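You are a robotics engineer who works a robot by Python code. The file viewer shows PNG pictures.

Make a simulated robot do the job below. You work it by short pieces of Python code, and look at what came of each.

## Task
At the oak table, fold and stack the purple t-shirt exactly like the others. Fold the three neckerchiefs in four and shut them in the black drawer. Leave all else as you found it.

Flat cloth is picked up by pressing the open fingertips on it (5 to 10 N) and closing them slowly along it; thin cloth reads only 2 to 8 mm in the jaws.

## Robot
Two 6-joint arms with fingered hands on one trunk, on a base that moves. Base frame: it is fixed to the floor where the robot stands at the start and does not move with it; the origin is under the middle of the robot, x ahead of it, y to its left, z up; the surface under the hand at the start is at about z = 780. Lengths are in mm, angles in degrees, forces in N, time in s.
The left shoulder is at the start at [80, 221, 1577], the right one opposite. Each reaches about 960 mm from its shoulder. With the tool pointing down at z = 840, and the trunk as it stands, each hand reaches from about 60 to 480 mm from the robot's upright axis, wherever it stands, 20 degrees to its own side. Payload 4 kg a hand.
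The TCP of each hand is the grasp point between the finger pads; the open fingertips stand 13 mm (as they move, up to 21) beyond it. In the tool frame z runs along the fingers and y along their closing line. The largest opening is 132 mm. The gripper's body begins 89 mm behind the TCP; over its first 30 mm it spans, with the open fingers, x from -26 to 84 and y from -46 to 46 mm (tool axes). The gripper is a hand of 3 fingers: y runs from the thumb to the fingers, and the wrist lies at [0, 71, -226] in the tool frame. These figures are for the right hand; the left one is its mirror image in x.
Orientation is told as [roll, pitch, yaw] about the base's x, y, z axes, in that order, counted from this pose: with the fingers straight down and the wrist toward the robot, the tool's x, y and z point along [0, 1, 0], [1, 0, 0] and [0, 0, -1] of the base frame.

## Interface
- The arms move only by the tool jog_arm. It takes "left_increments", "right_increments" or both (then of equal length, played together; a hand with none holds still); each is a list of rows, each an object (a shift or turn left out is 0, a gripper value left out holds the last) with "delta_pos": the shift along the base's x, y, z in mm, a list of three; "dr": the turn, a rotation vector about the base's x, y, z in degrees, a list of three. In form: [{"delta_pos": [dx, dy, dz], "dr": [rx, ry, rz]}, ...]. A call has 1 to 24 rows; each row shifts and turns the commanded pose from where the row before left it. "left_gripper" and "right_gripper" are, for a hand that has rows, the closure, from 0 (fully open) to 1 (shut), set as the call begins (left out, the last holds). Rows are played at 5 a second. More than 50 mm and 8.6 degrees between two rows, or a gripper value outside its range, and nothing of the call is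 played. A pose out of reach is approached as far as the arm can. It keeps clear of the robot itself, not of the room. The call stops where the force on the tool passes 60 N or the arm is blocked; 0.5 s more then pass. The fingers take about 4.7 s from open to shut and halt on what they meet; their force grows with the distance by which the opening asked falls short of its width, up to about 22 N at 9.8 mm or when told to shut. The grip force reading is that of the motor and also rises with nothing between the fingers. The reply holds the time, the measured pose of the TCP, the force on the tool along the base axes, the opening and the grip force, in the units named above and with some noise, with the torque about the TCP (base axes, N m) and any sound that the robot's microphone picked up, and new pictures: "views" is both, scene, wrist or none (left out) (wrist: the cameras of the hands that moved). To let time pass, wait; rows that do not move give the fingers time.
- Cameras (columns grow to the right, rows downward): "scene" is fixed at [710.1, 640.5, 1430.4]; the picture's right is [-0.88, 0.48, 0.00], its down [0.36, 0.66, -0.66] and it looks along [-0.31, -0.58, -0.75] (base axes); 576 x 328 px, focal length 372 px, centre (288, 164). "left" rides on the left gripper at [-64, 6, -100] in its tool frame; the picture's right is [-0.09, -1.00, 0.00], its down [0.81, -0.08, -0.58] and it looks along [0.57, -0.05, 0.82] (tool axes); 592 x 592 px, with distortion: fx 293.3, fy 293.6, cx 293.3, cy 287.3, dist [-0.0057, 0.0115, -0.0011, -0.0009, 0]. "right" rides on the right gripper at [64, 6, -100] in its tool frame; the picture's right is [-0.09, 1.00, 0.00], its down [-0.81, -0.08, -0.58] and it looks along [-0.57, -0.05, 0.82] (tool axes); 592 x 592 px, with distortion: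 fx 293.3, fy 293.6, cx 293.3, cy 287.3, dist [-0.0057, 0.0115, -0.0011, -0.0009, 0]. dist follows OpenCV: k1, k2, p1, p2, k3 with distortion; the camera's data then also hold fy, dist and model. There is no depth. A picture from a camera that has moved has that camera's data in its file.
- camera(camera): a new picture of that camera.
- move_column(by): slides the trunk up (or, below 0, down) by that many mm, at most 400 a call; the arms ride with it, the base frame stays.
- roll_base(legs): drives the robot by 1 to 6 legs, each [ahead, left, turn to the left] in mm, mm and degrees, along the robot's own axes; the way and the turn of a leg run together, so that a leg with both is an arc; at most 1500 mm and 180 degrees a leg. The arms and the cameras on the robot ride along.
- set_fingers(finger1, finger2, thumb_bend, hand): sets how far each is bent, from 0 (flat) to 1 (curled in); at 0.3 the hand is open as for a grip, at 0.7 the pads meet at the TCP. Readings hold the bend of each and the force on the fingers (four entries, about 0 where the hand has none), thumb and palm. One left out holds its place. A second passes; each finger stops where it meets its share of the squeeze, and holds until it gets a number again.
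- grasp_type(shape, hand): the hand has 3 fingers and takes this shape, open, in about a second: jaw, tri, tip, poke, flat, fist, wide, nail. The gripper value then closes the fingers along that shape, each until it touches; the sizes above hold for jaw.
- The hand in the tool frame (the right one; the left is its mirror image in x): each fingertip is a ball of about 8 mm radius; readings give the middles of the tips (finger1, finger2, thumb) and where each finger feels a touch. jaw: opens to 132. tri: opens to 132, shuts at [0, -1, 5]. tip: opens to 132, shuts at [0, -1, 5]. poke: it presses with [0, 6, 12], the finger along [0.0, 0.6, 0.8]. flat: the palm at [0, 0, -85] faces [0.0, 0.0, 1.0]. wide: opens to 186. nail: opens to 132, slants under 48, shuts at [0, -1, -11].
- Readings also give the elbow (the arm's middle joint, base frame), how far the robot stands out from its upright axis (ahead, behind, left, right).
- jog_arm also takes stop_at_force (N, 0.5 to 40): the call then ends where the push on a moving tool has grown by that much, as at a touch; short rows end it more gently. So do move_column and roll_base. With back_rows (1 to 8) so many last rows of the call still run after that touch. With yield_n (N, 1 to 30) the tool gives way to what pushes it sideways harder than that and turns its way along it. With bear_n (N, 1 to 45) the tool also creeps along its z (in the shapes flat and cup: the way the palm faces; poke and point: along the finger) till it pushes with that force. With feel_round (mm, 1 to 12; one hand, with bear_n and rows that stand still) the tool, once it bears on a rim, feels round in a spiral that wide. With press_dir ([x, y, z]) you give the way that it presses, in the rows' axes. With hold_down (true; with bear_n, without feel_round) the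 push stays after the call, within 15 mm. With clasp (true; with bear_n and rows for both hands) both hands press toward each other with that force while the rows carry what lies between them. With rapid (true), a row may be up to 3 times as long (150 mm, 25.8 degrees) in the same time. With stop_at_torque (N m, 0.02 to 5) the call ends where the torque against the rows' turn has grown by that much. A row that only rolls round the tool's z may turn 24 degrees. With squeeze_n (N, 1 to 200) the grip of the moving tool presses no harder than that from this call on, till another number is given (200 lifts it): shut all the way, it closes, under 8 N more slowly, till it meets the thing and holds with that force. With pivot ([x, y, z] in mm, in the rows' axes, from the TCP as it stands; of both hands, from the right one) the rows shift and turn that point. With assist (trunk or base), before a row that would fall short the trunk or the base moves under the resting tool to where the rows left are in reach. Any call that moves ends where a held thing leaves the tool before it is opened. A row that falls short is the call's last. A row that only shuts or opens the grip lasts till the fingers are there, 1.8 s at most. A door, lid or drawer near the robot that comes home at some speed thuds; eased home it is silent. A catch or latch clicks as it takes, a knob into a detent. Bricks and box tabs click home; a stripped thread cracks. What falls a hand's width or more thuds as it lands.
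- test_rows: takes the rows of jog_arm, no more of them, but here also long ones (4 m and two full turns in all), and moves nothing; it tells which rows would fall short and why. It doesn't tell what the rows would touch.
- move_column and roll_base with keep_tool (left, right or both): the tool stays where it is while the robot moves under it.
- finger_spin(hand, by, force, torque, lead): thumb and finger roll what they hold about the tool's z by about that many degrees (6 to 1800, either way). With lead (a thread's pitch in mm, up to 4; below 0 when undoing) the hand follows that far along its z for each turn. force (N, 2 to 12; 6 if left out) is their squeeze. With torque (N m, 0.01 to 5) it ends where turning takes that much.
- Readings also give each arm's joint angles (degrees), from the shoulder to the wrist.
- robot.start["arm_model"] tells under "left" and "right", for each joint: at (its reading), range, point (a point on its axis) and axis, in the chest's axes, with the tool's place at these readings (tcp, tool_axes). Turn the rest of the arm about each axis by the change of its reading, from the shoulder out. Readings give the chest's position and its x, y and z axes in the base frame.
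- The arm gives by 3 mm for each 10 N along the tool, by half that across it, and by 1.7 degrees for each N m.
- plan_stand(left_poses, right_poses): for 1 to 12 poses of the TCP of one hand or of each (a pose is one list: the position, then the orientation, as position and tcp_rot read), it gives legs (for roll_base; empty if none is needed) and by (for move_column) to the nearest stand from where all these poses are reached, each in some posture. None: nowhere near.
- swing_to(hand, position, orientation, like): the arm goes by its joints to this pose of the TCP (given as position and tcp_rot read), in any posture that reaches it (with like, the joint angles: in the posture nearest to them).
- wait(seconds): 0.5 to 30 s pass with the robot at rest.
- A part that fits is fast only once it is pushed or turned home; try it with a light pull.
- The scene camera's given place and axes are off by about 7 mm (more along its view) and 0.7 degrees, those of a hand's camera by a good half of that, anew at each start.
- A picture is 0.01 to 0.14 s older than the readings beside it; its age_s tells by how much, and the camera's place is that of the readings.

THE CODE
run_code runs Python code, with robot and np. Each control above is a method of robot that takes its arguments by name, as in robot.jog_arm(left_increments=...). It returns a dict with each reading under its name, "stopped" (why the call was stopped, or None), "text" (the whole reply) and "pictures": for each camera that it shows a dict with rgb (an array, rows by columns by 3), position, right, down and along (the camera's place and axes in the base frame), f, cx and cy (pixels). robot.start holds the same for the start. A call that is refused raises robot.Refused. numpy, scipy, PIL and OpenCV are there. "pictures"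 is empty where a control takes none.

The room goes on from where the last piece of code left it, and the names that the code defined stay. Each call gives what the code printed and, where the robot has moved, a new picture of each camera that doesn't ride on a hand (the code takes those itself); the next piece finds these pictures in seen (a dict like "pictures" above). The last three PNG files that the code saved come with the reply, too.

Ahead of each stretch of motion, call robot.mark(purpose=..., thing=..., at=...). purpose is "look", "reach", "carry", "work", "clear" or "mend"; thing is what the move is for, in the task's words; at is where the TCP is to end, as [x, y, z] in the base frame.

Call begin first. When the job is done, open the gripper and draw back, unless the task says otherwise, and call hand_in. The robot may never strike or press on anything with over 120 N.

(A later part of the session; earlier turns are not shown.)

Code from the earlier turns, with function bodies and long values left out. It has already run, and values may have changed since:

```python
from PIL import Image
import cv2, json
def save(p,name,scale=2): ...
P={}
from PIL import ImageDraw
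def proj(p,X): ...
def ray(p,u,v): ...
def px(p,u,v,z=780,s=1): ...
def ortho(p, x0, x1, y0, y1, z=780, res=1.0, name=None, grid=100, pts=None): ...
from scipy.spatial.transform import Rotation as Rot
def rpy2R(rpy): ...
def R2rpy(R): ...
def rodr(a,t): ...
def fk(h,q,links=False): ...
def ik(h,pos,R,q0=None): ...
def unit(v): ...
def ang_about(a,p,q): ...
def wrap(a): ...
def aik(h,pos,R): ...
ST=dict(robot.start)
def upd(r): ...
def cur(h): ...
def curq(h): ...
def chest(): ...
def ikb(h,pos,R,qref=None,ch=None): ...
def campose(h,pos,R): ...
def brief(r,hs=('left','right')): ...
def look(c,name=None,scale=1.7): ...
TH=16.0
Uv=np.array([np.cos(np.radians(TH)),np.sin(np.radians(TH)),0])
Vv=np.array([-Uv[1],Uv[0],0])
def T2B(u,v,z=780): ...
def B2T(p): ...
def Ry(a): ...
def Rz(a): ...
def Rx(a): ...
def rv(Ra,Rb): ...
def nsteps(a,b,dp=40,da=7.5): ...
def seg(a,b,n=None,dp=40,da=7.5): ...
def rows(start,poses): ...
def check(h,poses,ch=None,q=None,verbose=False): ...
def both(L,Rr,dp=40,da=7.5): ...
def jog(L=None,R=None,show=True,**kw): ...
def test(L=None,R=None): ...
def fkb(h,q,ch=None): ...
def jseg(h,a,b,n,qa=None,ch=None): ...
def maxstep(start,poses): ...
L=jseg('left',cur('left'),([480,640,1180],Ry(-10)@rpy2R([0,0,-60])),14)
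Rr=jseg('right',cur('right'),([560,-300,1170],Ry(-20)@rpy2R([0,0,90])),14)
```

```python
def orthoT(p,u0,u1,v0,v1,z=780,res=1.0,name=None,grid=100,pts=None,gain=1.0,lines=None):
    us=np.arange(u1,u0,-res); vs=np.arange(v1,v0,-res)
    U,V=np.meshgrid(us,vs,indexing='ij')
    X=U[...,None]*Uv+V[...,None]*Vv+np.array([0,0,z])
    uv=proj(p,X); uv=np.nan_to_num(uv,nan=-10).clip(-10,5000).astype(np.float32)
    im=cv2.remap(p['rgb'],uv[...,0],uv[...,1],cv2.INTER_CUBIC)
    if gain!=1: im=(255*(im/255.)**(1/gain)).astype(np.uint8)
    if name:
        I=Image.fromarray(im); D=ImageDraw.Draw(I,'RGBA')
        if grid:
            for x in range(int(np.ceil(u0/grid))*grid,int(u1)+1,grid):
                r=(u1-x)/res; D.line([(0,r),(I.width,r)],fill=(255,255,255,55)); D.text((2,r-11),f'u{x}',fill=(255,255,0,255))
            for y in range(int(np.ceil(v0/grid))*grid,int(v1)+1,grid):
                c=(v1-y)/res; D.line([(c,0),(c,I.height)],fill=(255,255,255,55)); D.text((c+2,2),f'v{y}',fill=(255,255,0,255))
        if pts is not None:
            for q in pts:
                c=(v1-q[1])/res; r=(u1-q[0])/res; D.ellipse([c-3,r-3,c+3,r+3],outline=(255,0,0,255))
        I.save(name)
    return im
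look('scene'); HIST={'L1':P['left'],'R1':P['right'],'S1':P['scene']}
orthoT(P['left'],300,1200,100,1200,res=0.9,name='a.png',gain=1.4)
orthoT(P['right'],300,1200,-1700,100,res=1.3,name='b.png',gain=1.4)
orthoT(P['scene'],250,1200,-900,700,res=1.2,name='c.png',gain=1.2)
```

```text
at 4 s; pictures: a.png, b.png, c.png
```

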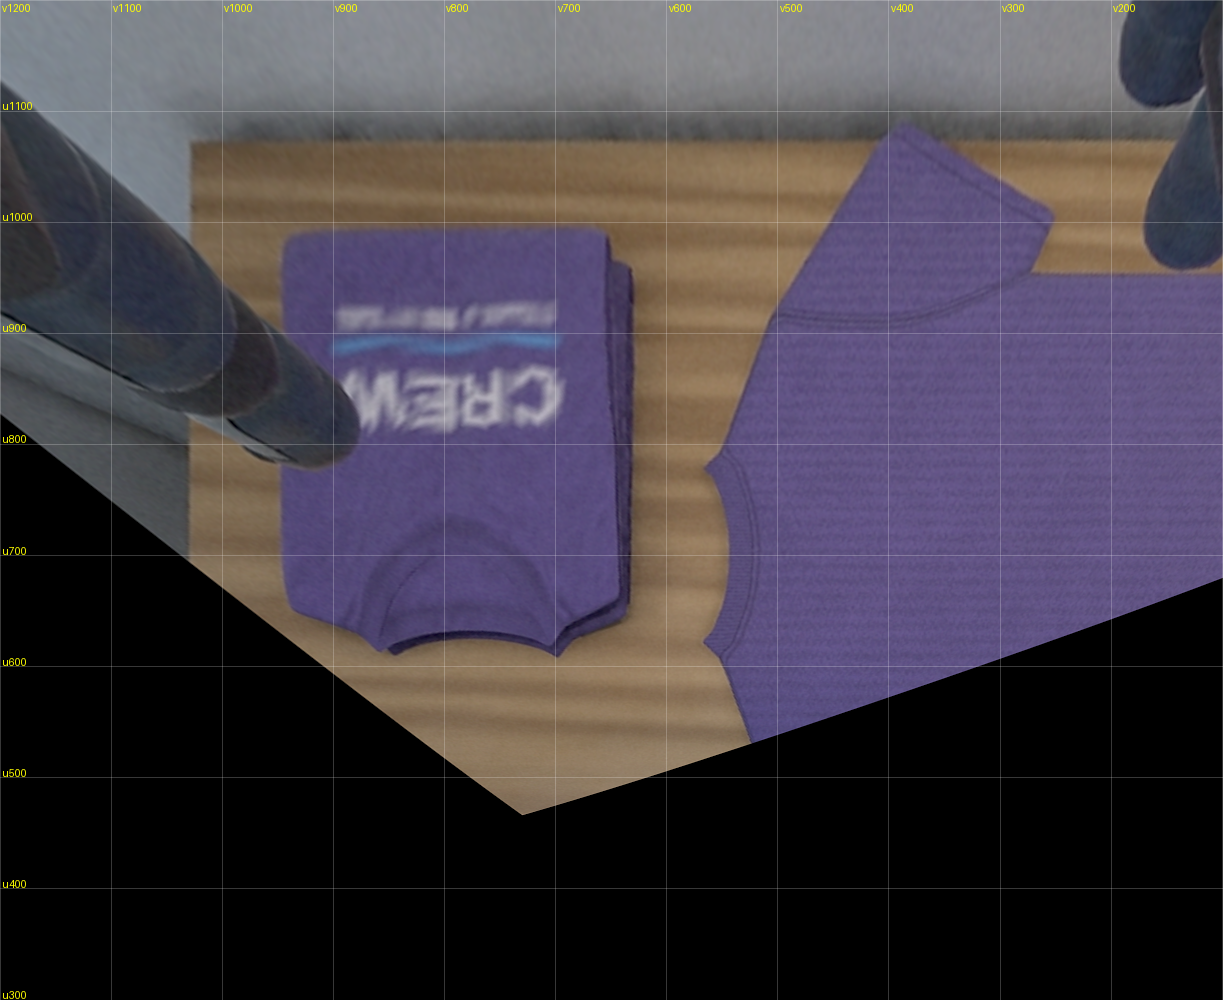

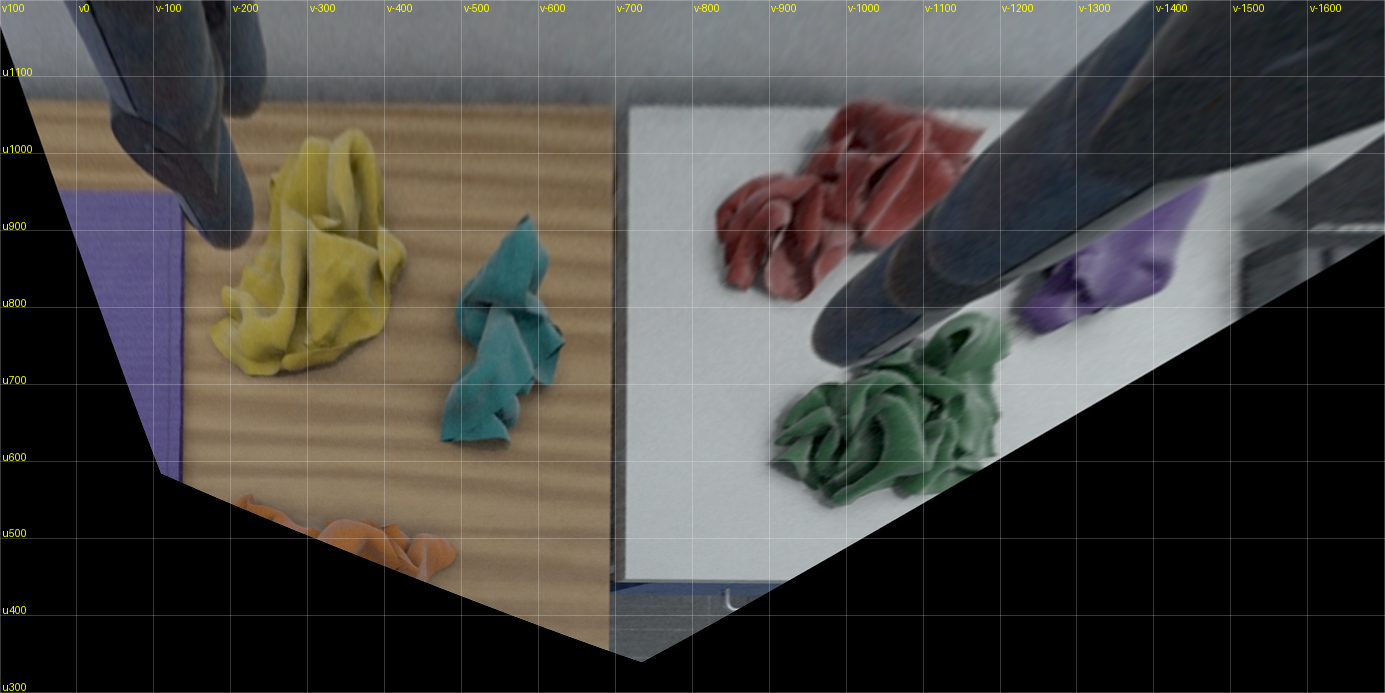

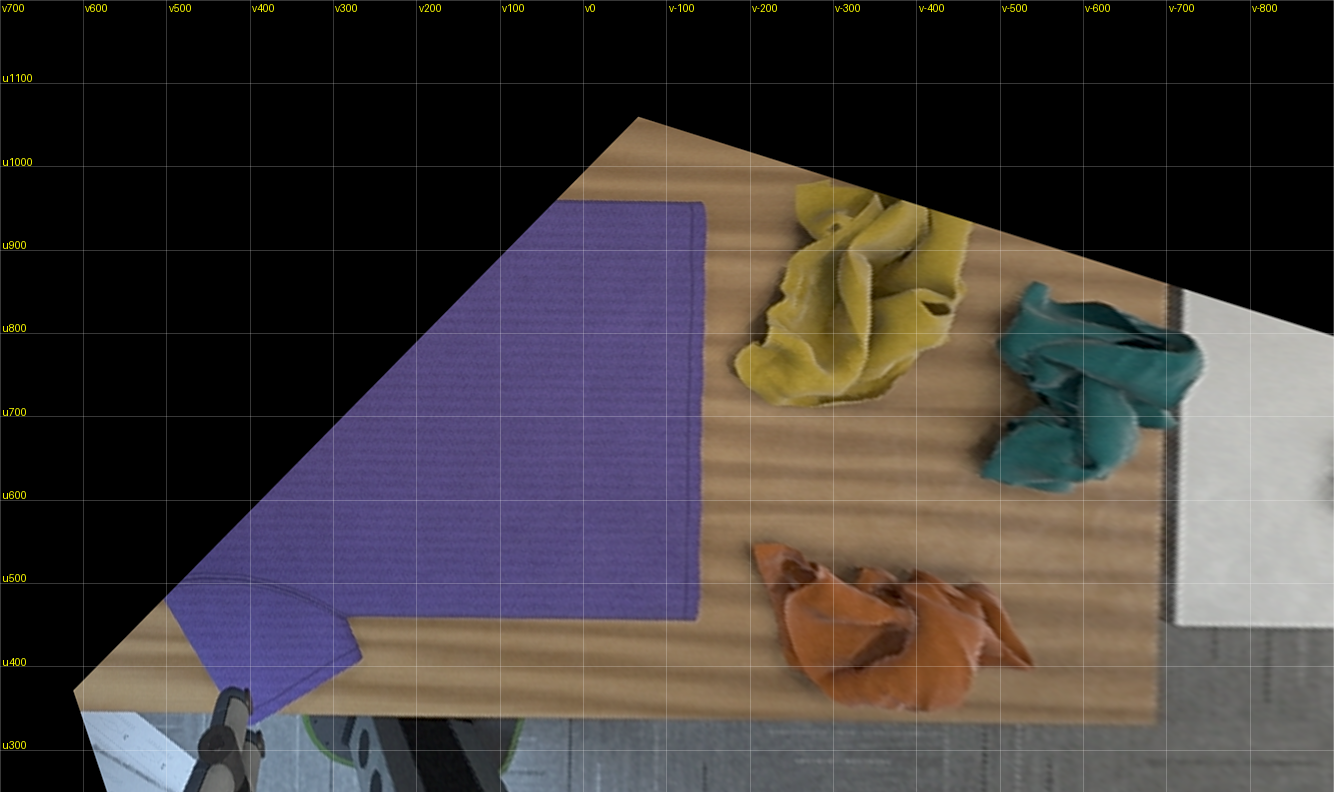

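```python
HIST['L0']=robot.start['pictures'].get('left') 
S=HIST['S1']
for n,(u,v) in dict(ped1=(862,108),ped2=(945,150),cabL1=(1292,405),cabL2=(1440,487),paper=(1255,555)).items():
    print(n,np.round(B2T(px(S,u,v,0,2.5))))
pts=[(1075,462),(1098,490),(1104,520),(1100,545),(862,372),(880,361),(915,355)]
for z in (100,150,200,250,300):
    Q=np.array([px(S,u,v,z,2.5) for u,v in pts]); print(z,np.round(np.linalg.norm(Q[:,:2],axis=1)),np.round(Q[:,:2]).tolist())
Image.fromarray(S['rgb'][0:260,300:576]).resize((1104,1040),Image.LANCZOS).save('a.png')
def tri(obs):
    A=np.zeros((3,3));b=np.zeros(3);D=[]
    for p,u,v,s in obs:
        d=ray(p,(u+.5)/s-.5,(v+.5)/s-.5); M=np.eye(3)-np.outer(d,d); A+=M; b+=M@p['position']; D.append((M,p['position']))
    X=np.linalg.solve(A,b); return X,[round(np.linalg.norm(M@(X-o)),1) for M,o in D]
L0=dict(position=np.array([449.5,280,978.1]),right=np.array([-0.9957,-0.0926,0.0023]),down=np.array([-0.0744,0.815,0.5746]),along=np.array([-0.0551,0.572,-0.8185]),f=293.3,cx=293.3,cy=287.3,fy=293.6,dist=P['left']['dist'])
L1=HIST['L1']
for n,a,b in [('tipR top',(521,926),(945,290)),('tipL top',(492,876),(797,232)),('tip low',(499,853),(797,217)),('shirt collar tip',(455,794),(650,173)),('C',(253,915),(650,430))]:
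    X,e=tri([(L0,*a,1.7),(L1,*b,1.7)]); print(n,np.round(B2T(X)),e)
im=L1['rgb'][110:340,310:592]; im=(255*(im/255.)**0.6).astype(np.uint8)
Image.fromarray(im).resize((1128,920),Image.LANCZOS).save('b.png')
```

```text
ped1 [-1113. -1007.     0.]
ped2 [-1110.  -714.     0.]
cabL1 [-866.  341.    0.]
cabL2 [-860.  628.    0.]
paper [-462.  449.    0.]
100 [353. 358. 343. 325. 365. 394. 417.] [[-351.0, 34.0], [-343.0, 101.0], [-307.0, 154.0], [-265.0, 189.0], [-140.0, -338.0], [-188.0, -346.0], [-260.0, -326.0]]
150 [317. 327. 319. 307. 320. 345. 366.] [[-312.0, 57.0], [-304.0, 121.0], [-269.0, 172.0], [-228.0, 206.0], [-108.0, -301.0], [-154.0, -309.0], [-223.0, -290.0]]
200 [283. 300. 299. 294. 275. 297. 315.] [[-272.0, 79.0], [-264.0, 141.0], [-230.0, 190.0], [-191.0, 223.0], [-76.0, -264.0], [-121.0, -271.0], [-187.0, -253.0]]
250 [253. 277. 284. 285. 232. 250. 264.] [[-232.0, 102.0], [-225.0, 162.0], [-192.0, 209.0], [-155.0, 240.0], [-44.0, -227.0], [-87.0, -234.0], [-150.0, -217.0]]
300 [229. 260. 274. 282. 191. 204. 213.] [[-192.0, 125.0], [-185.0, 182.0], [-154.0, 227.0], [-118.0, 257.0], [-12.0, -191.0], [-53.0, -197.0], [-114.0, -181.0]]
tipR top [613. 836. 808.] [np.float64(1.7), np.float64(1.7)]
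tipL top [617. 694. 806.] [np.float64(1.5), np.float64(1.5)]
tip low [610. 694. 789.] [np.float64(1.9), np.float64(1.9)]
shirt collar tip [623. 565. 790.] [np.float64(1.3), np.float64(1.3)]
C [830. 677. 825.] [np.float64(7.0), np.float64(7.0)]
at 4 s; pictures: a.png, b.png
```

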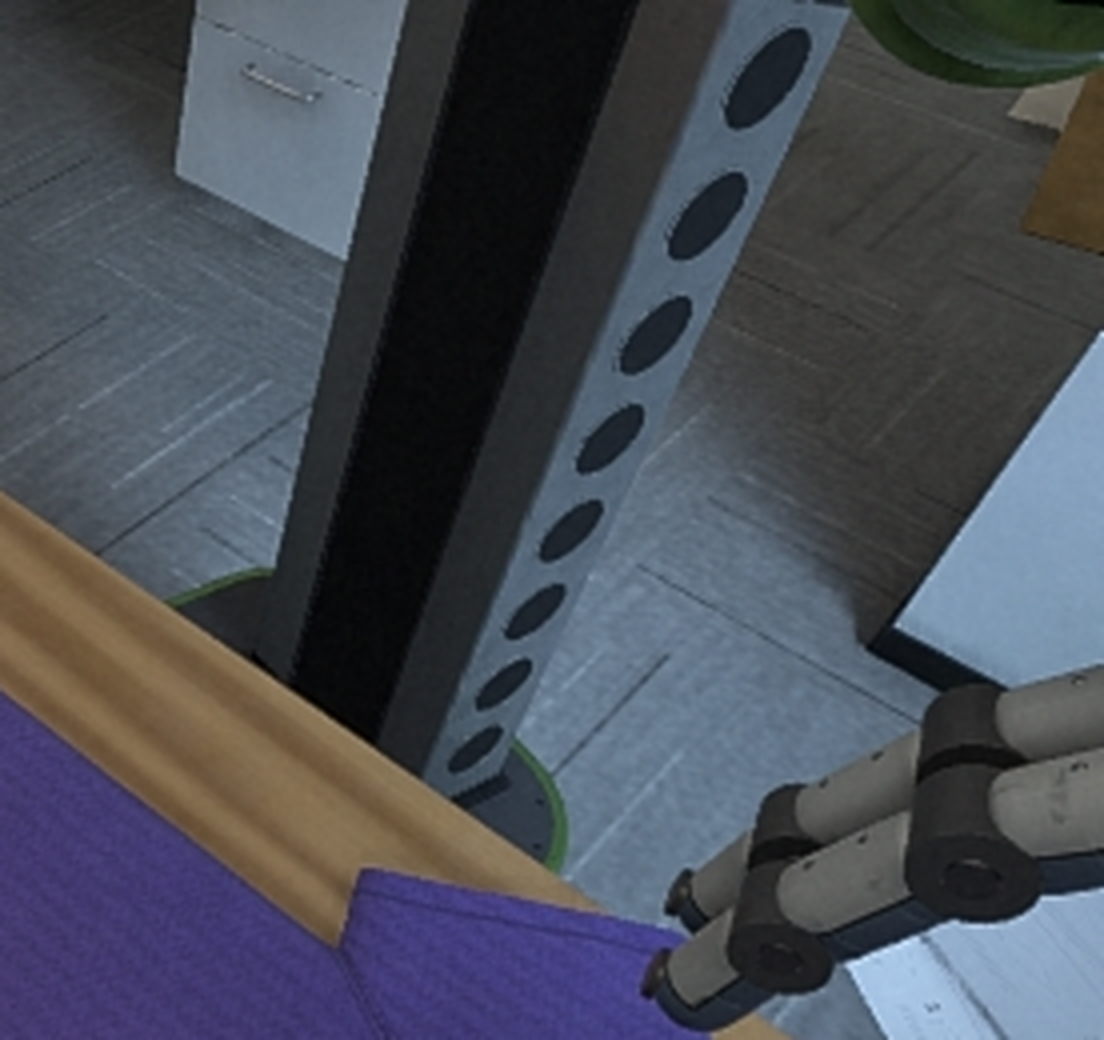

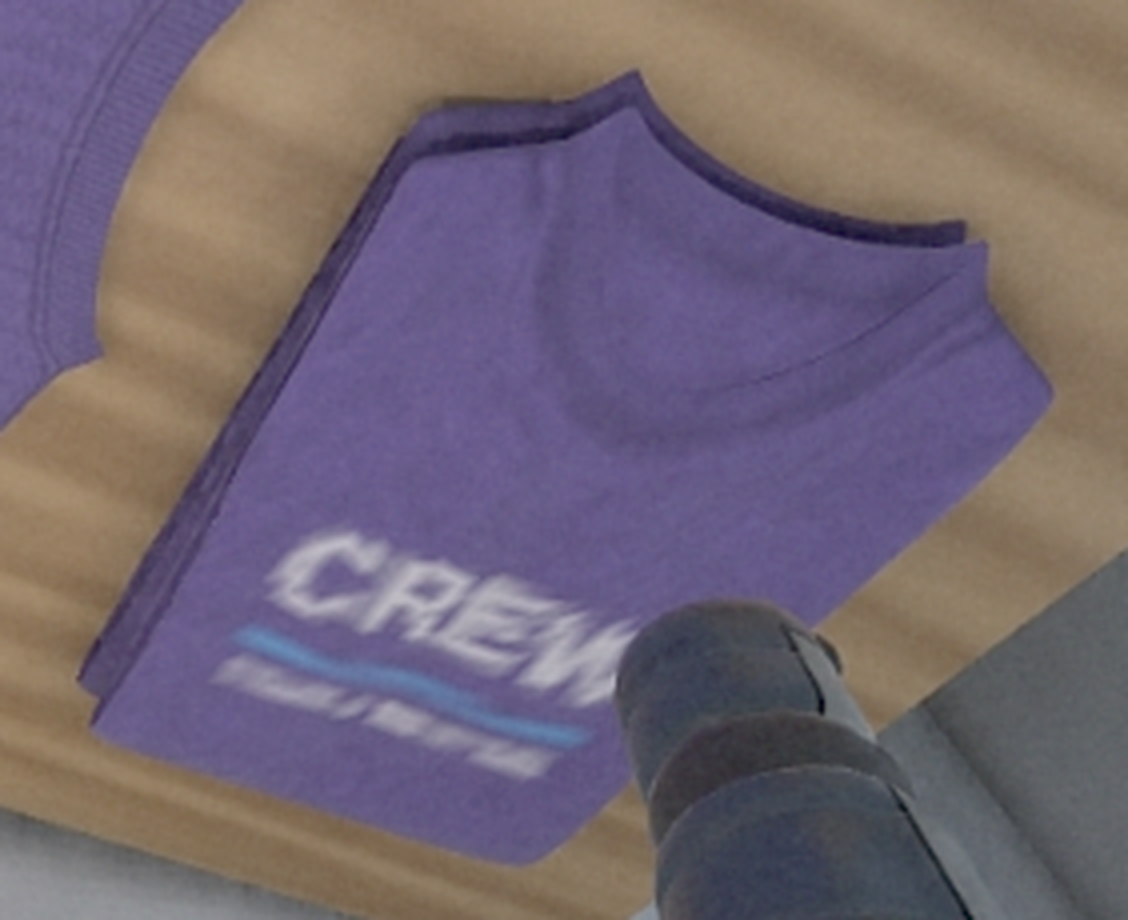

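```python
def RT(yaw,lean=0,side=0):
    # tool down, yaw relative to table frame; lean>0: fingers point toward +u; side>0: fingers point toward +v
    return Rz(TH)@Rx(side)@Ry(-lean)@rpy2R([0,0,yaw])
goal=(T2B(130,-480,930),RT(85,30))
print(ikb('right',*goal))
Rr=jseg('right',cur('right'),goal,13)
print(check('right',Rr),maxstep(cur('right'),Rr)); print([np.round(B2T(p[0])) for p in Rr]); test(None,Rr)
```

```text
(array([  71.76586267,  -29.58384583,  108.26464475,   29.3108127 ,
        -39.12094953, -178.09830756]), np.float64(-6.098307557113344))
(np.float64(-6.2), np.float64(5.9), array([  72.,  -30.,  108.,   29.,  -39., -178.])) (np.float64(44.5), np.float64(5.6))
[array([ 428., -463., 1141.]), array([ 400., -480., 1113.]), array([ 370., -492., 1087.]), array([ 341., -501., 1062.]), array([ 312., -506., 1040.]), array([ 285., -508., 1020.]), array([ 259., -508., 1001.]), array([ 234., -506.,  985.]), array([ 211., -502.,  971.]), array([ 190., -498.,  958.]), array([ 169., -493.,  948.]), array([ 150., -487.,  938.]), array([ 130., -480.,  930.])]
right hand would fall short: row 13 (row 13: joint 6 at its end (1 is at the shoulder); short by 21.0 mm and 4.0 degrees; another posture of the arm reaches the last pose; with assist the robot looks for a place from which the rows are in reach)
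right fingertips at the last pose, as now bent (base frame): [[234.0, -354.0, 923.0], [255.0, -351.0, 935.0], [274.0, -498.0, 923.0]]
at 4 s; pictures: scene
```

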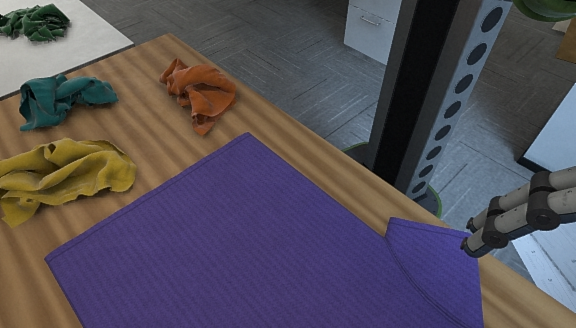

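```python
goal=(T2B(160,-450,930),RT(78,27))
Rr=jseg('right',cur('right'),goal,12)
c=check('right',Rr); print(c,maxstep(cur('right'),Rr))
if c[0]>2 and maxstep(cur('right'),Rr)[0]<49:
    robot.mark(purpose='look',thing='black drawer and room under the oak table',at=goal[0].round().tolist())
    jog(None,Rr)
    p=look('right'); HIST['R2']=p
    def show(p,name,g=0.65,rot=True,s=1.7):
        im=(255*(p['rgb']/255.)**g).astype(np.uint8); I=Image.fromarray(im).resize((int(im.shape[1]*s),int(im.shape[0]*s)),Image.LANCZOS)
        (I.rotate(180) if rot else I).save(name)
    show(p,'right.png')
```

```text
(np.float64(19.2), np.float64(5.5), array([  54.,  -33.,  111.,   -1.,  -37., -138.])) (np.float64(42.0), np.float64(3.0))
t=6.8 stopped=None base=[-1.5, -1.5, 0.2] chest_z=1577.4
 right: p=[324.5, -403.2, 952.0] rot=[-22.8, -6.1, 99.3] F=[-0.5, -0.1, -1.2] w=131.8 gf=0.0 q=[45.3, -25.7, 0.0, 112.5, -6.5, -47.6, -132.5]
at 7 s; pictures: scene, right.png
```

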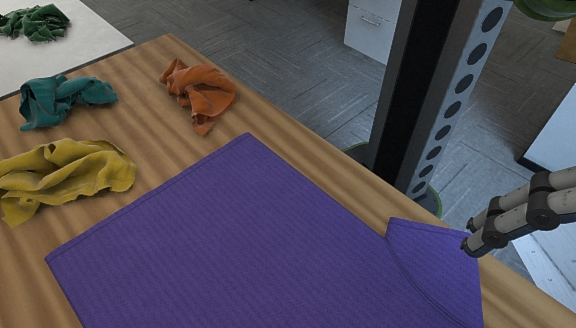

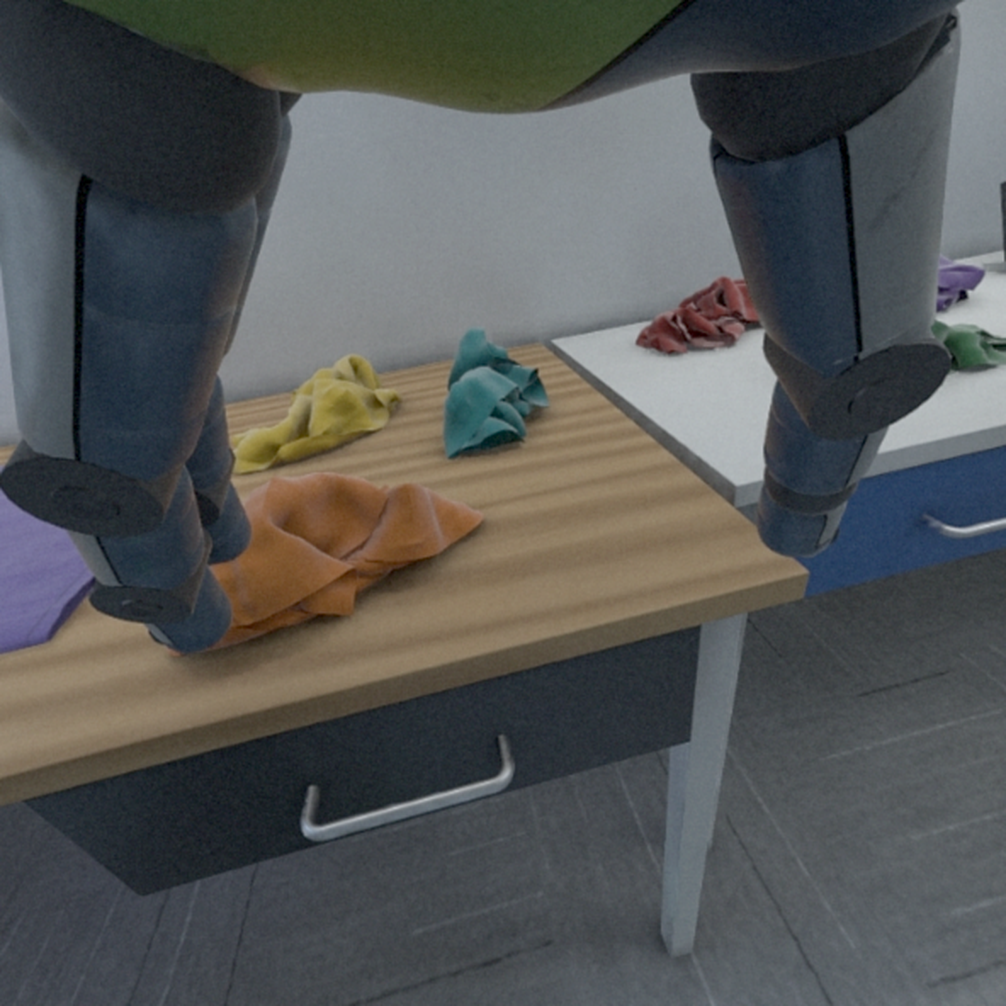

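```python
r=robot.camera(camera='right'); print(r['text'][:1500]); p=r['pictures']['right']; print(p['position'],HIST['R2']['position'],campose('right',*cur('right'))['position'])
p=HIST['R2']
def onU(p,u,v,U,s=1.7,rot=True):
    if rot: u,v=1006-1-u,1006-1-v
    d=ray(p,(u+.5)/s-.5,(v+.5)/s-.5); t=(U-p['position']@Uv)/(d@Uv); return np.round(B2T(p['position']+t*d))
def onZ(p,u,v,z,s=1.7,rot=True):
    if rot: u,v=1006-1-u,1006-1-v
    return np.round(B2T(px(p,u,v,z,s)))
print('table corner',onZ(p,808,572,780),'edge',onZ(p,0,779,780),'lower',onU(p,806,598,330))
print('leg foot',onZ(p,680,955,0))
for U in (335,350,365):
    print(U,'front',onU(p,143,895,U),onU(p,690,741,U),onU(p,700,628,U),onU(p,25,802,U),'handle roots',onU(p,313,790,U),onU(p,502,738,U),'bar',onU(p,312,833,U-32),onU(p,505,780,U-32))
```

```text
taken
[ 228.5 -420.9 1019.1] [ 228.5 -420.9 1019.1] [ 228.22711752 -420.17581109 1019.64136262]
table corner [ 326. -688.  780.] edge [ 329. -178.  780.] lower [ 330. -695.  751.]
leg foot [ 361. -649.    0.]
335 front [ 335. -170.  614.] [ 335. -618.  607.] [ 335. -617.  743.] [ 335. -169.  749.] handle roots [ 335. -321.  681.] [ 335. -462.  681.] bar [ 303. -326.  683.] [ 303. -458.  681.]
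350 front [ 350. -151.  588.] [ 350. -627.  580.] [ 350. -627.  725.] [ 350. -150.  731.] handle roots [ 350. -312.  659.] [ 350. -462.  659.] bar [ 318. -315.  658.] [ 318. -458.  655.]
365 front [ 365. -132.  562.] [ 365. -637.  554.] [ 365. -637.  707.] [ 365. -131.  714.] handle roots [ 365. -302.  637.] [ 365. -462.  637.] bar [ 333. -304.  633.] [ 333. -457.  630.]
at 7 s; pictures: none, as the robot has not moved
```

```python
print(robot.start['pictures'].keys())
orthoT(HIST['L1'],560,1020,580,980,z=815,res=0.45,name='a.png',gain=1.7,grid=50)
print(B2T(HIST['L1']['position']))
```

```text
dict_keys(['scene', 'right', 'left'])
[ 559.21341175  466.01242486 1269.7       ]
at 7 s; pictures: a.png
```

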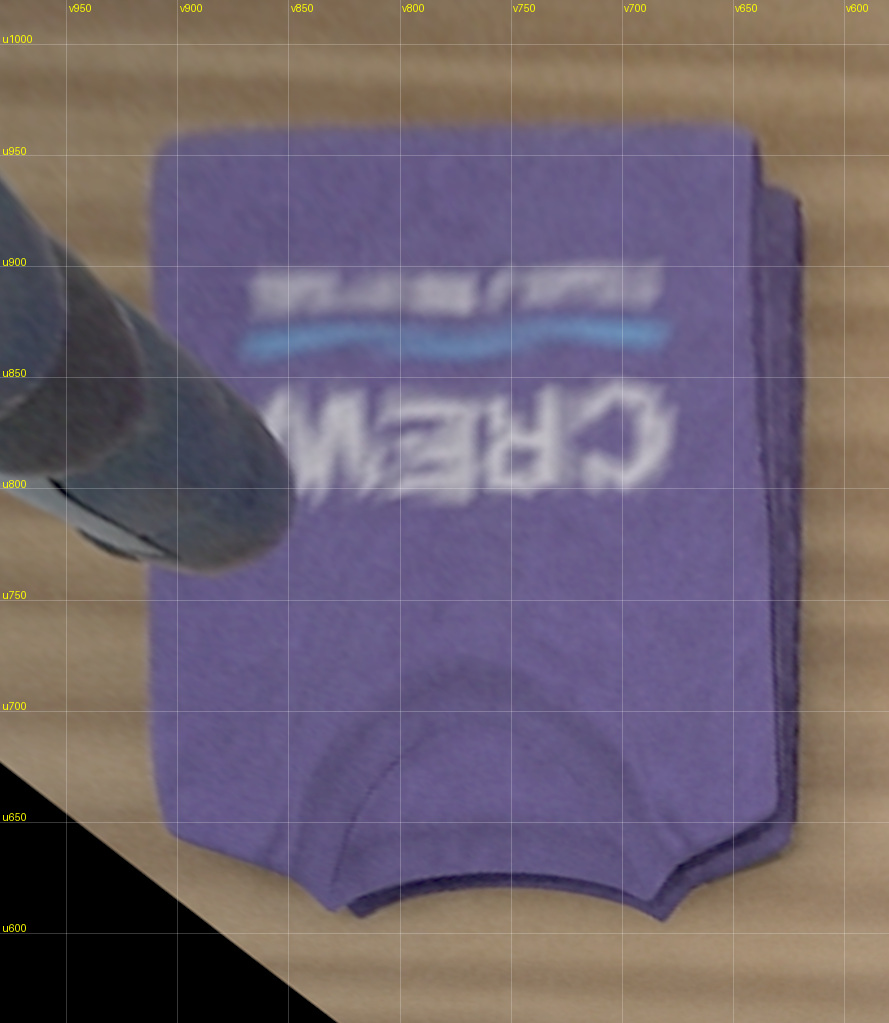

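```python
L0=robot.start['pictures']['left']; HIST['L0']=L0; HIST['R0']=robot.start['pictures']['right']
im=L0['rgb'][470:592,115:325]; im=(255*(im/255.)**0.45).astype(np.uint8)
Image.fromarray(im).resize((1470,854),Image.BICUBIC).rotate(180).save('a.png')
def sideview(p,V,u0,u1,z0,z1,res,name,g=0.5):
    us=np.arange(u0,u1,res); zs=np.arange(z1,z0,-res); Z,U=np.meshgrid(zs,us,indexing='ij')
    X=U[...,None]*Uv+V*Vv+Z[...,None]*np.array([0,0,1.]); uv=np.nan_to_num(proj(p,X),nan=-10).astype(np.float32)
    im=cv2.remap(p['rgb'],uv[...,0],uv[...,1],cv2.INTER_CUBIC); im=(255*(im/255.)**g).astype(np.uint8)
    I=Image.fromarray(im); D=ImageDraw.Draw(I,'RGBA')
    for x in range(int(u0/50+1)*50,int(u1),50): c=(x-u0)/res; D.line([(c,0),(c,12)],fill='yellow'); D.text((c+2,2),str(x),fill='yellow')
    for z in range(int(z0/10+1)*10,int(z1),10): r=(z1-z)/res; D.line([(0,r),(12,r)],fill='yellow'); D.text((14,r-5),str(z),fill='yellow')
    I.save(name)
sideview(L0,635,560,900,750,870,0.25,'b.png')
```

```text
at 7 s; pictures: a.png, b.png
```

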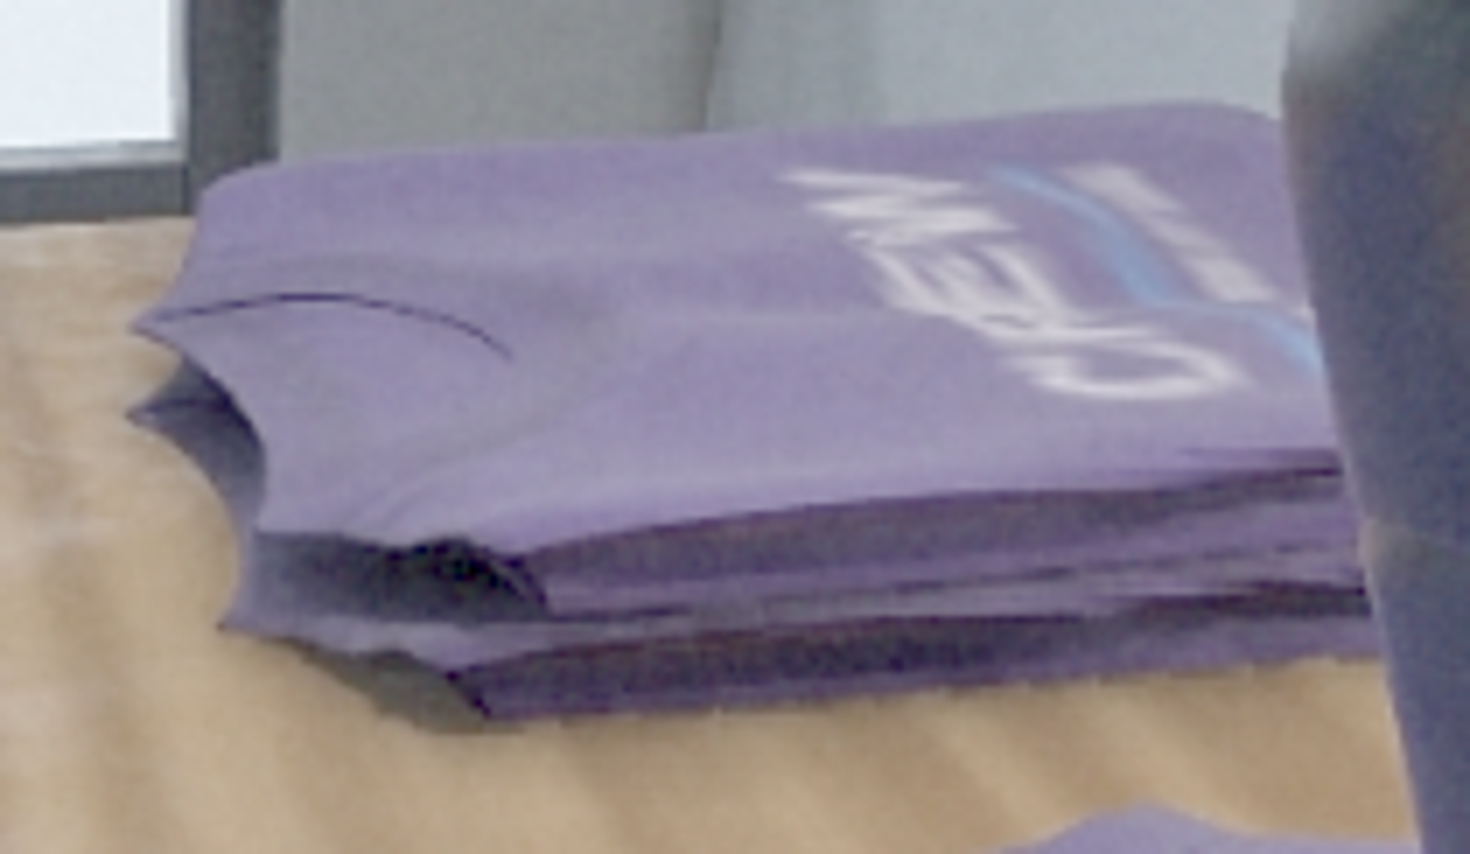

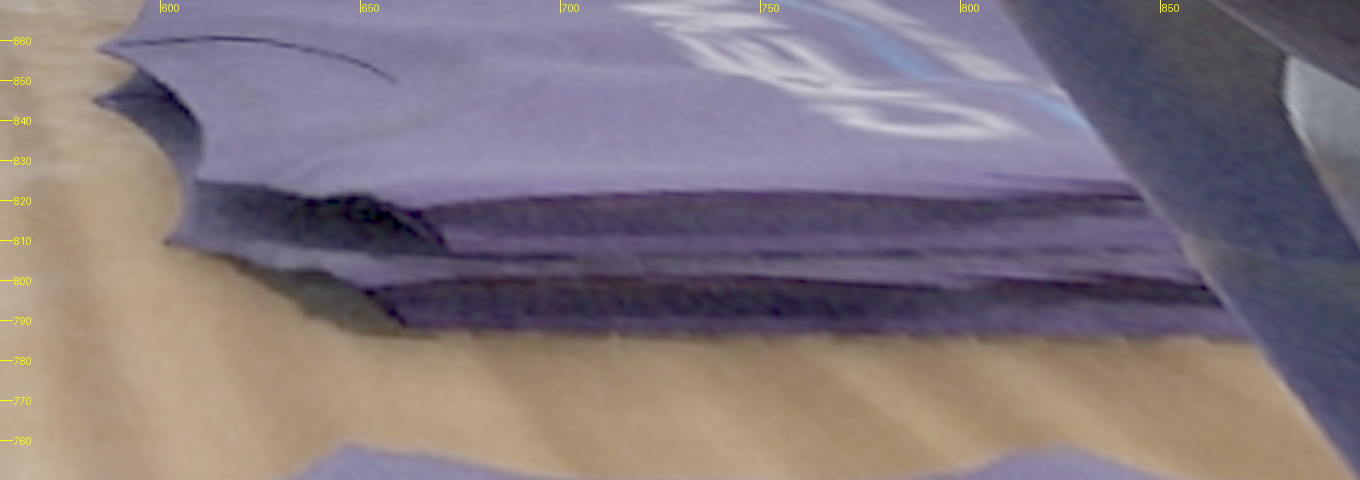

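```python
im=L1['rgb'][230:370,480:592]; im=(255*(im/255.)**0.45).astype(np.uint8)
Image.fromarray(im).resize((896,1120),Image.BICUBIC).save('a.png')
def chAt(u,v,z,hd=TH):
    return (T2B(u,v,z)+Rz(hd)@np.array([5.9,2.6,0]),Rz(hd)@np.array([[1,0,0.0028],[0,1,0.0007],[-0.0028,-0.0007,1]]))
def best(h,pos,R,ch):
    c,C=ch; s=[(q,mg) for q,mg in aik(h,C.T@(pos-c),C.T@R) if abs(q[3])<120 and abs(q[0])<110]
    return max(s,key=lambda t:t[1]) if s else (np.zeros(6),-99)
for ub,vb,cz in [(350,0,1350),(350,-100,1350),(350,-100,1300),(350,300,1350),(300,-50,1300),(350,130,1350)]:
    ch=chAt(ub,vb,cz); print('stand',ub,vb,cz)
    for h,pts in (('left',[(1030,372,795,0),(850,372,930,20),(680,372,805,40)]),('right',[(915,-117,795,0),(850,-117,850,20),(780,-117,805,40)])):
        for u,v,z,ln in pts:
            q,mg=best(h,T2B(u,v,z),RT(180,ln),ch); print('  ',h,u,np.round(q),round(mg))
```

```text
stand 350 0 1350
   left 1030 [ 16.  27.  67.  12. -56. 161.] 11
   left 850 [ 29.  -6. 127.  27. -67. 154.] 18
   left 680 [ 72. -34. 116.  82. -71.  85.] 31
   right 915 [ -14.    7.   96.  -10.  -64. -165.] 7
   right 850 [ -20.  -13.  119.  -23.  -51. -154.] 18
   right 780 [-34. -30. 114. -81. -34. -94.] 33
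stand 350 -100 1350
   left 1030 [ 25.  34.  55.  20. -54. 148.] 24
   left 850 [ 42.   3. 117.  38. -73. 143.] 29
   left 680 [ 79. -19. 107.  80. -79.  90.] 28
   right 915 [ -26.   12.   89.  -18.  -65. -152.] 20
   right 850 [ -36.   -5.  112.  -37.  -59. -138.] 34
   right 780 [-54. -19. 107. -79. -54. -95.] 40
stand 350 -100 1300
   left 1030 [ 25.  34.  64.  18. -62. 151.] 21
   left 850 [ 42.   7. 122.  36. -79. 148.] 24
   left 680 [ 79. -20. 116.  79. -80.  98.] 28
   right 915 [ -26.   13.   96.  -17.  -73. -154.] 18
   right 850 [ -36.   -3.  119.  -34.  -66. -144.] 28
   right 780 [ -54.  -20.  116.  -74.  -56. -104.] 31
stand 350 300 1350
   left 1030 [ -16.   27.   67.  -12.  -56. -161.] 11
   left 850 [ -29.   -6.  127.  -27.  -67. -154.] 18
   left 680 [-72. -34. 116. -82. -71. -85.] 31
   right 915 [ 26.  12.  89.  18. -65. 152.] 20
   right 850 [ 36.  -6. 113.  36. -58. 139.] 33
   right 780 [ 53. -20. 108.  79. -53.  95.] 39
stand 300 -50 1300
   left 1030 [ 19.  39.  55.  15. -56. 157.] 15
   left 850 [ 32.   8. 120.  28. -75. 155.] 17
   left 680 [ 64. -24. 119.  77. -65. 100.] 28
   right 915 [ -18.   18.   90.  -12.  -69. -161.] 11
   right 850 [ -25.   -1.  116.  -25.  -61. -154.] 18
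   right 780 [ -37.  -20.  116.  -67.  -40. -112.] 31
stand 350 130 1350
   left 1030 [  2.  23.  73.   2. -56. 177.] -5
   left 850 [  4. -11. 132.   4. -61. 176.] -4
   left 680 [ 22. -49. 121. 109. -23.  66.] 17
   right 915 [  4.   5.  98.   3. -63. 176.] -4
   right 850 [  6. -15. 122.   7. -47. 172.] 0
   right 780 [ 11. -34. 116.  80. -10.  98.] 31
at 7 s; pictures: a.png
```

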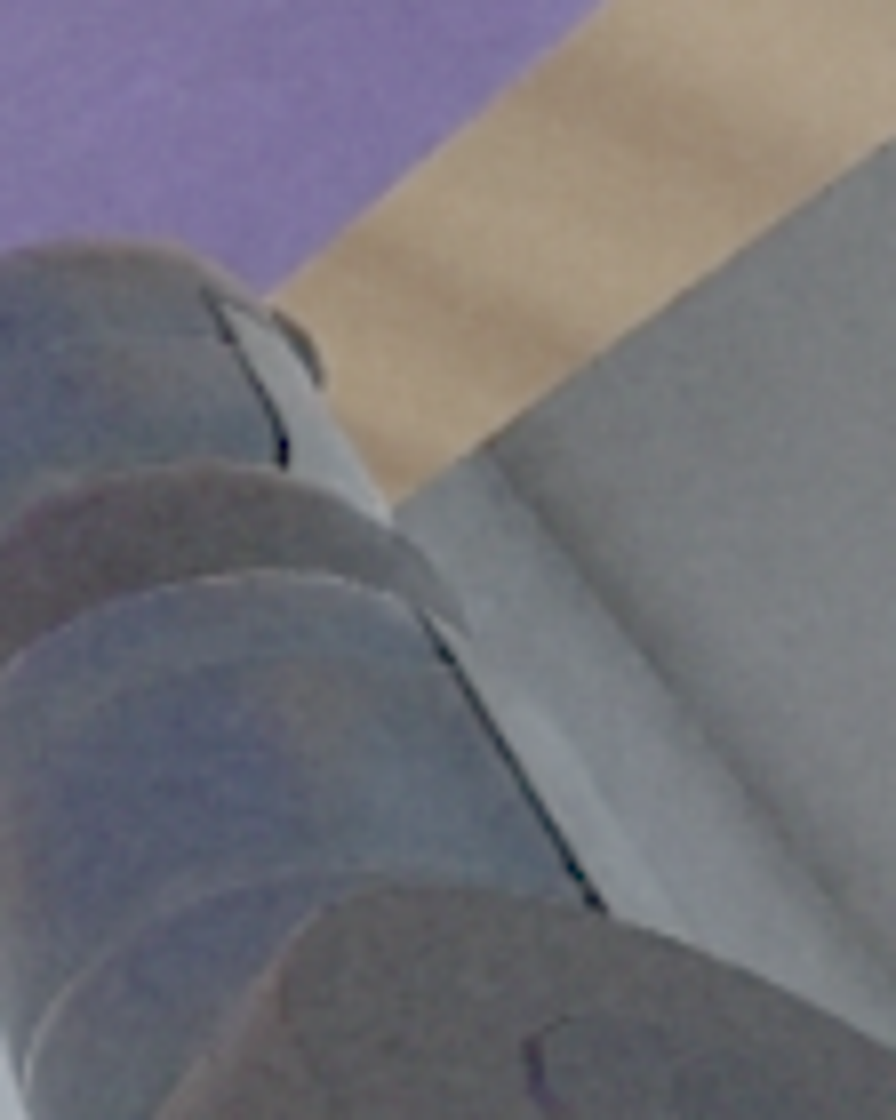

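```python
def hray(p,u,v): return B2T(p['position'])[:2],B2T(ray(p,u,v))[:2]
def inter(a,b):
    t=np.linalg.solve(np.array([a[1],-b[1]]).T,b[0]-a[0]); return a[0]+t[0]*a[1]
for (x,y) in [(490,445),(690,700),(880,965)]:
    a=hray(L1,480+x/8-.5,230+y/8-.5)
    for (x2,y2) in [(720,10),(708,120)]:
        b=hray(L0,115+(1470-x2)/7-.5,470+(854-y2)/7-.5); print(np.round(inter(a,b)))
orthoT(L1,880,1120,200,560,z=783,res=0.4,name='a.png',gain=1.5,grid=20)
orthoT(HIST['S1'],420,1000,-200,0,z=783,res=0.6,name='b.png',gain=1.5,grid=20)
orthoT(HIST['R1'],560,1100,-220,50,z=783,res=0.6,name='c.png',gain=1.5,grid=20)
```

```text
[1149. 1868.]
[1171. 1921.]
[1165. 1911.]
[1189. 1968.]
[1124. 1801.]
[1145. 1850.]
at 7 s; pictures: a.png, b.png, c.png
```

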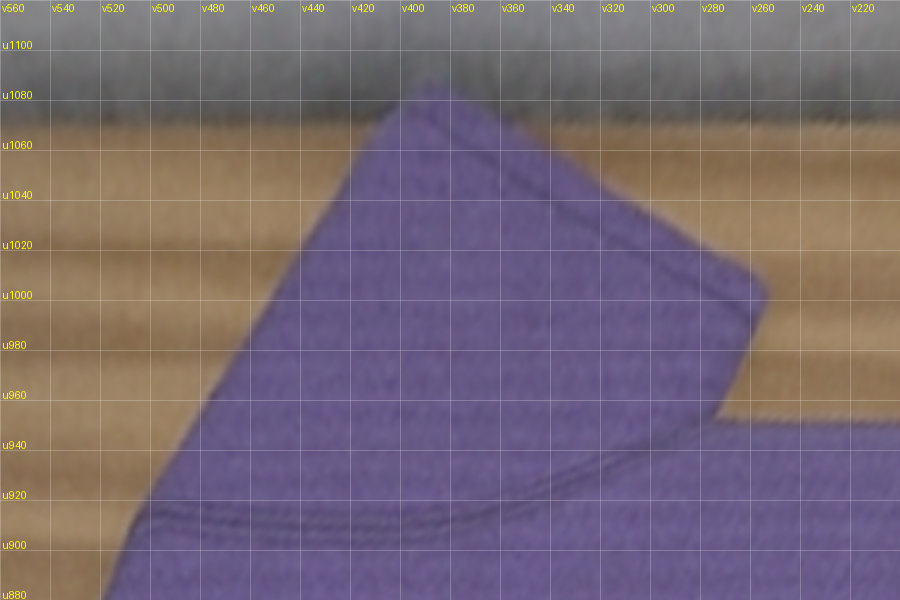

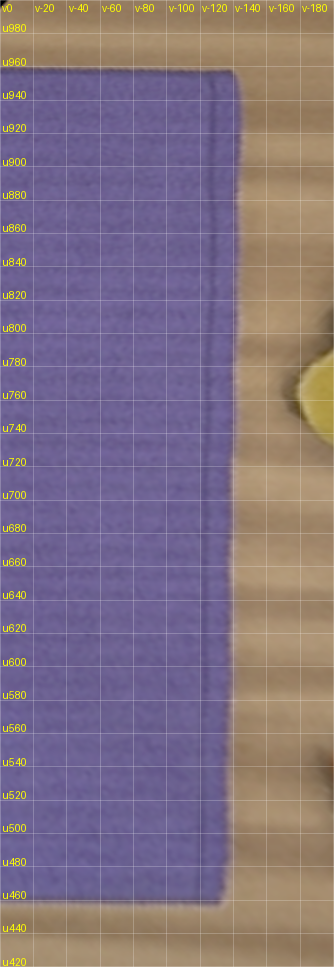

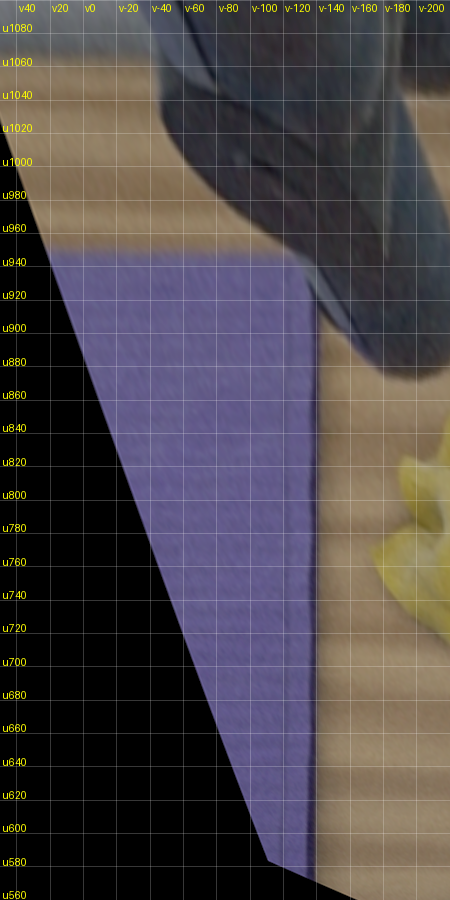

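```python
for ub,vb,cz in [(280,128,1320),(250,128,1280),(300,128,1370)]:
    ch=chAt(ub,vb,cz); print('stand',ub,vb,cz)
    for h,yw,pts in (('left',-160,[(980,372,930,0),(1035,372,795,0),(850,372,930,15),(680,372,805,30)]),('right',160,[(880,-117,930,0),(920,-117,795,0),(850,-117,850,15),(780,-117,805,30)])):
        for u,v,z,ln in pts:
            q,mg=best(h,T2B(u,v,z),RT(yw,ln),ch); print('  ',h,u,np.round(q),round(mg))
r=upd(robot.wait(seconds=0.5)) if False else None
print(ST['right_position'],ST['right_elbow'])
```

```text
stand 280 128 1320
   left 980 [  -0.   33.   86.  -13.  -81. -162.] 10
   left 1035 [  -0.   39.   52.  -16.  -54. -155.] 17
   left 850 [  -0.    5.  123.  -13.  -75. -161.] 11
   left 680 [  -1.  -37.  128.  -32.  -27. -135.] 19
   right 880 [   0.   19.  109.  -13.  -89. -164.] 8
   right 920 [   0.   18.   86.  -14.  -66. -159.] 13
   right 850 [   0.    0.  114.  -14.  -62. -158.] 14
   right 780 [   0.  -21.  119.  -24.  -32. -144.] 28
stand 250 128 1280
   left 980 [  -0.   40.   81.  -13.  -82. -162.] 10
   left 1035 [  -0.   45.   47.  -16.  -55. -155.] 17
   left 850 [  -0.   13.  120.  -13.  -80. -162.] 10
   left 680 [  -1.  -32.  132.  -24.  -35. -144.] 15
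   right 880 [   0.   26.  105.  -13.  -93. -165.] 7
   right 920 [   0.   24.   84.  -13.  -70. -160.] 12
   right 850 [   0.    7.  113.  -14.  -67. -159.] 13
   right 780 [   0.  -15.  121.  -20.  -40. -149.] 23
stand 300 128 1370
   left 980 [  -0.   27.   87.  -13.  -76. -161.] 11
   left 1035 [  -0.   36.   49.  -17.  -48. -152.] 20
   left 850 [  -0.   -1.  121.  -14.  -67. -159.] 13
   left 680 [  -1.  -39.  120.  -46.  -19. -120.] 27
   right 880 [   0.   13.  108.  -13.  -83. -163.] 9
   right 920 [   0.   14.   83.  -15.  -60. -157.] 15
   right 850 [   0.   -5.  111.  -16.  -54. -155.] 17
   right 780 [   0.  -23.  112.  -32.  -24. -135.] 35
[324.5, -403.2, 952.0] [-10.0, -130.0, 1223.0]
at 7 s; pictures: none, as the robot has not moved
```

```python
def relpose(pose,chF,chN):
    c,C=chF; c2,C2=chN
    return c2+C2@(C.T@(pose[0]-c)),C2@C.T@pose[1]
chF=chAt(250,128,1290); chN=chest()
gL=relpose((T2B(960,372,935),RT(-158)),chF,chN); gR=relpose((T2B(880,-117,935),RT(158)),chF,chN)
n=20
L=jseg('left',cur('left'),gL,n); Rr=jseg('right',cur('right'),gR,n)
print(check('left',L),check('right',Rr),maxstep(cur('left'),L),maxstep(cur('right'),Rr))
print([np.round(B2T(p[0])).tolist() for p in Rr[::2]]); print([np.round(B2T(p[0])).tolist() for p in L[::2]]); test(L,Rr)
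```

```text
(np.float64(11.0), np.float64(2.5), array([  -0.,   36.,   86.,  -14.,  -85., -161.])) (np.float64(8.7), np.float64(3.0), array([  -0.,   26.,  104.,  -14.,  -92., -163.])) (np.float64(23.9), np.float64(5.0)) (np.float64(27.7), np.float64(3.5))
[[216.0, -486.0, 958.0], [248.0, -500.0, 974.0], [282.0, -509.0, 992.0], [318.0, -513.0, 1014.0], [356.0, -512.0, 1039.0], [393.0, -506.0, 1067.0], [429.0, -494.0, 1098.0], [463.0, -476.0, 1131.0], [495.0, -453.0, 1166.0], [523.0, -425.0, 1204.0]]
[[649.0, 463.0, 1182.0], [673.0, 421.0, 1186.0], [693.0, 379.0, 1189.0], [710.0, 336.0, 1193.0], [723.0, 292.0, 1197.0], [734.0, 247.0, 1201.0], [742.0, 201.0, 1205.0], [747.0, 155.0, 1210.0], [749.0, 109.0, 1215.0], [748.0, 62.0, 1220.0]]
every row is in reach
left fingertips at the last pose, as now bent (base frame): [[634.0, 226.0, 1218.0], [643.0, 204.0, 1218.0], [777.0, 271.0, 1219.0]]
right fingertips at the last pose, as now bent (base frame): [[554.0, -230.0, 1218.0], [563.0, -208.0, 1218.0], [697.0, -275.0, 1219.0]]
at 7 s; pictures: scene
```

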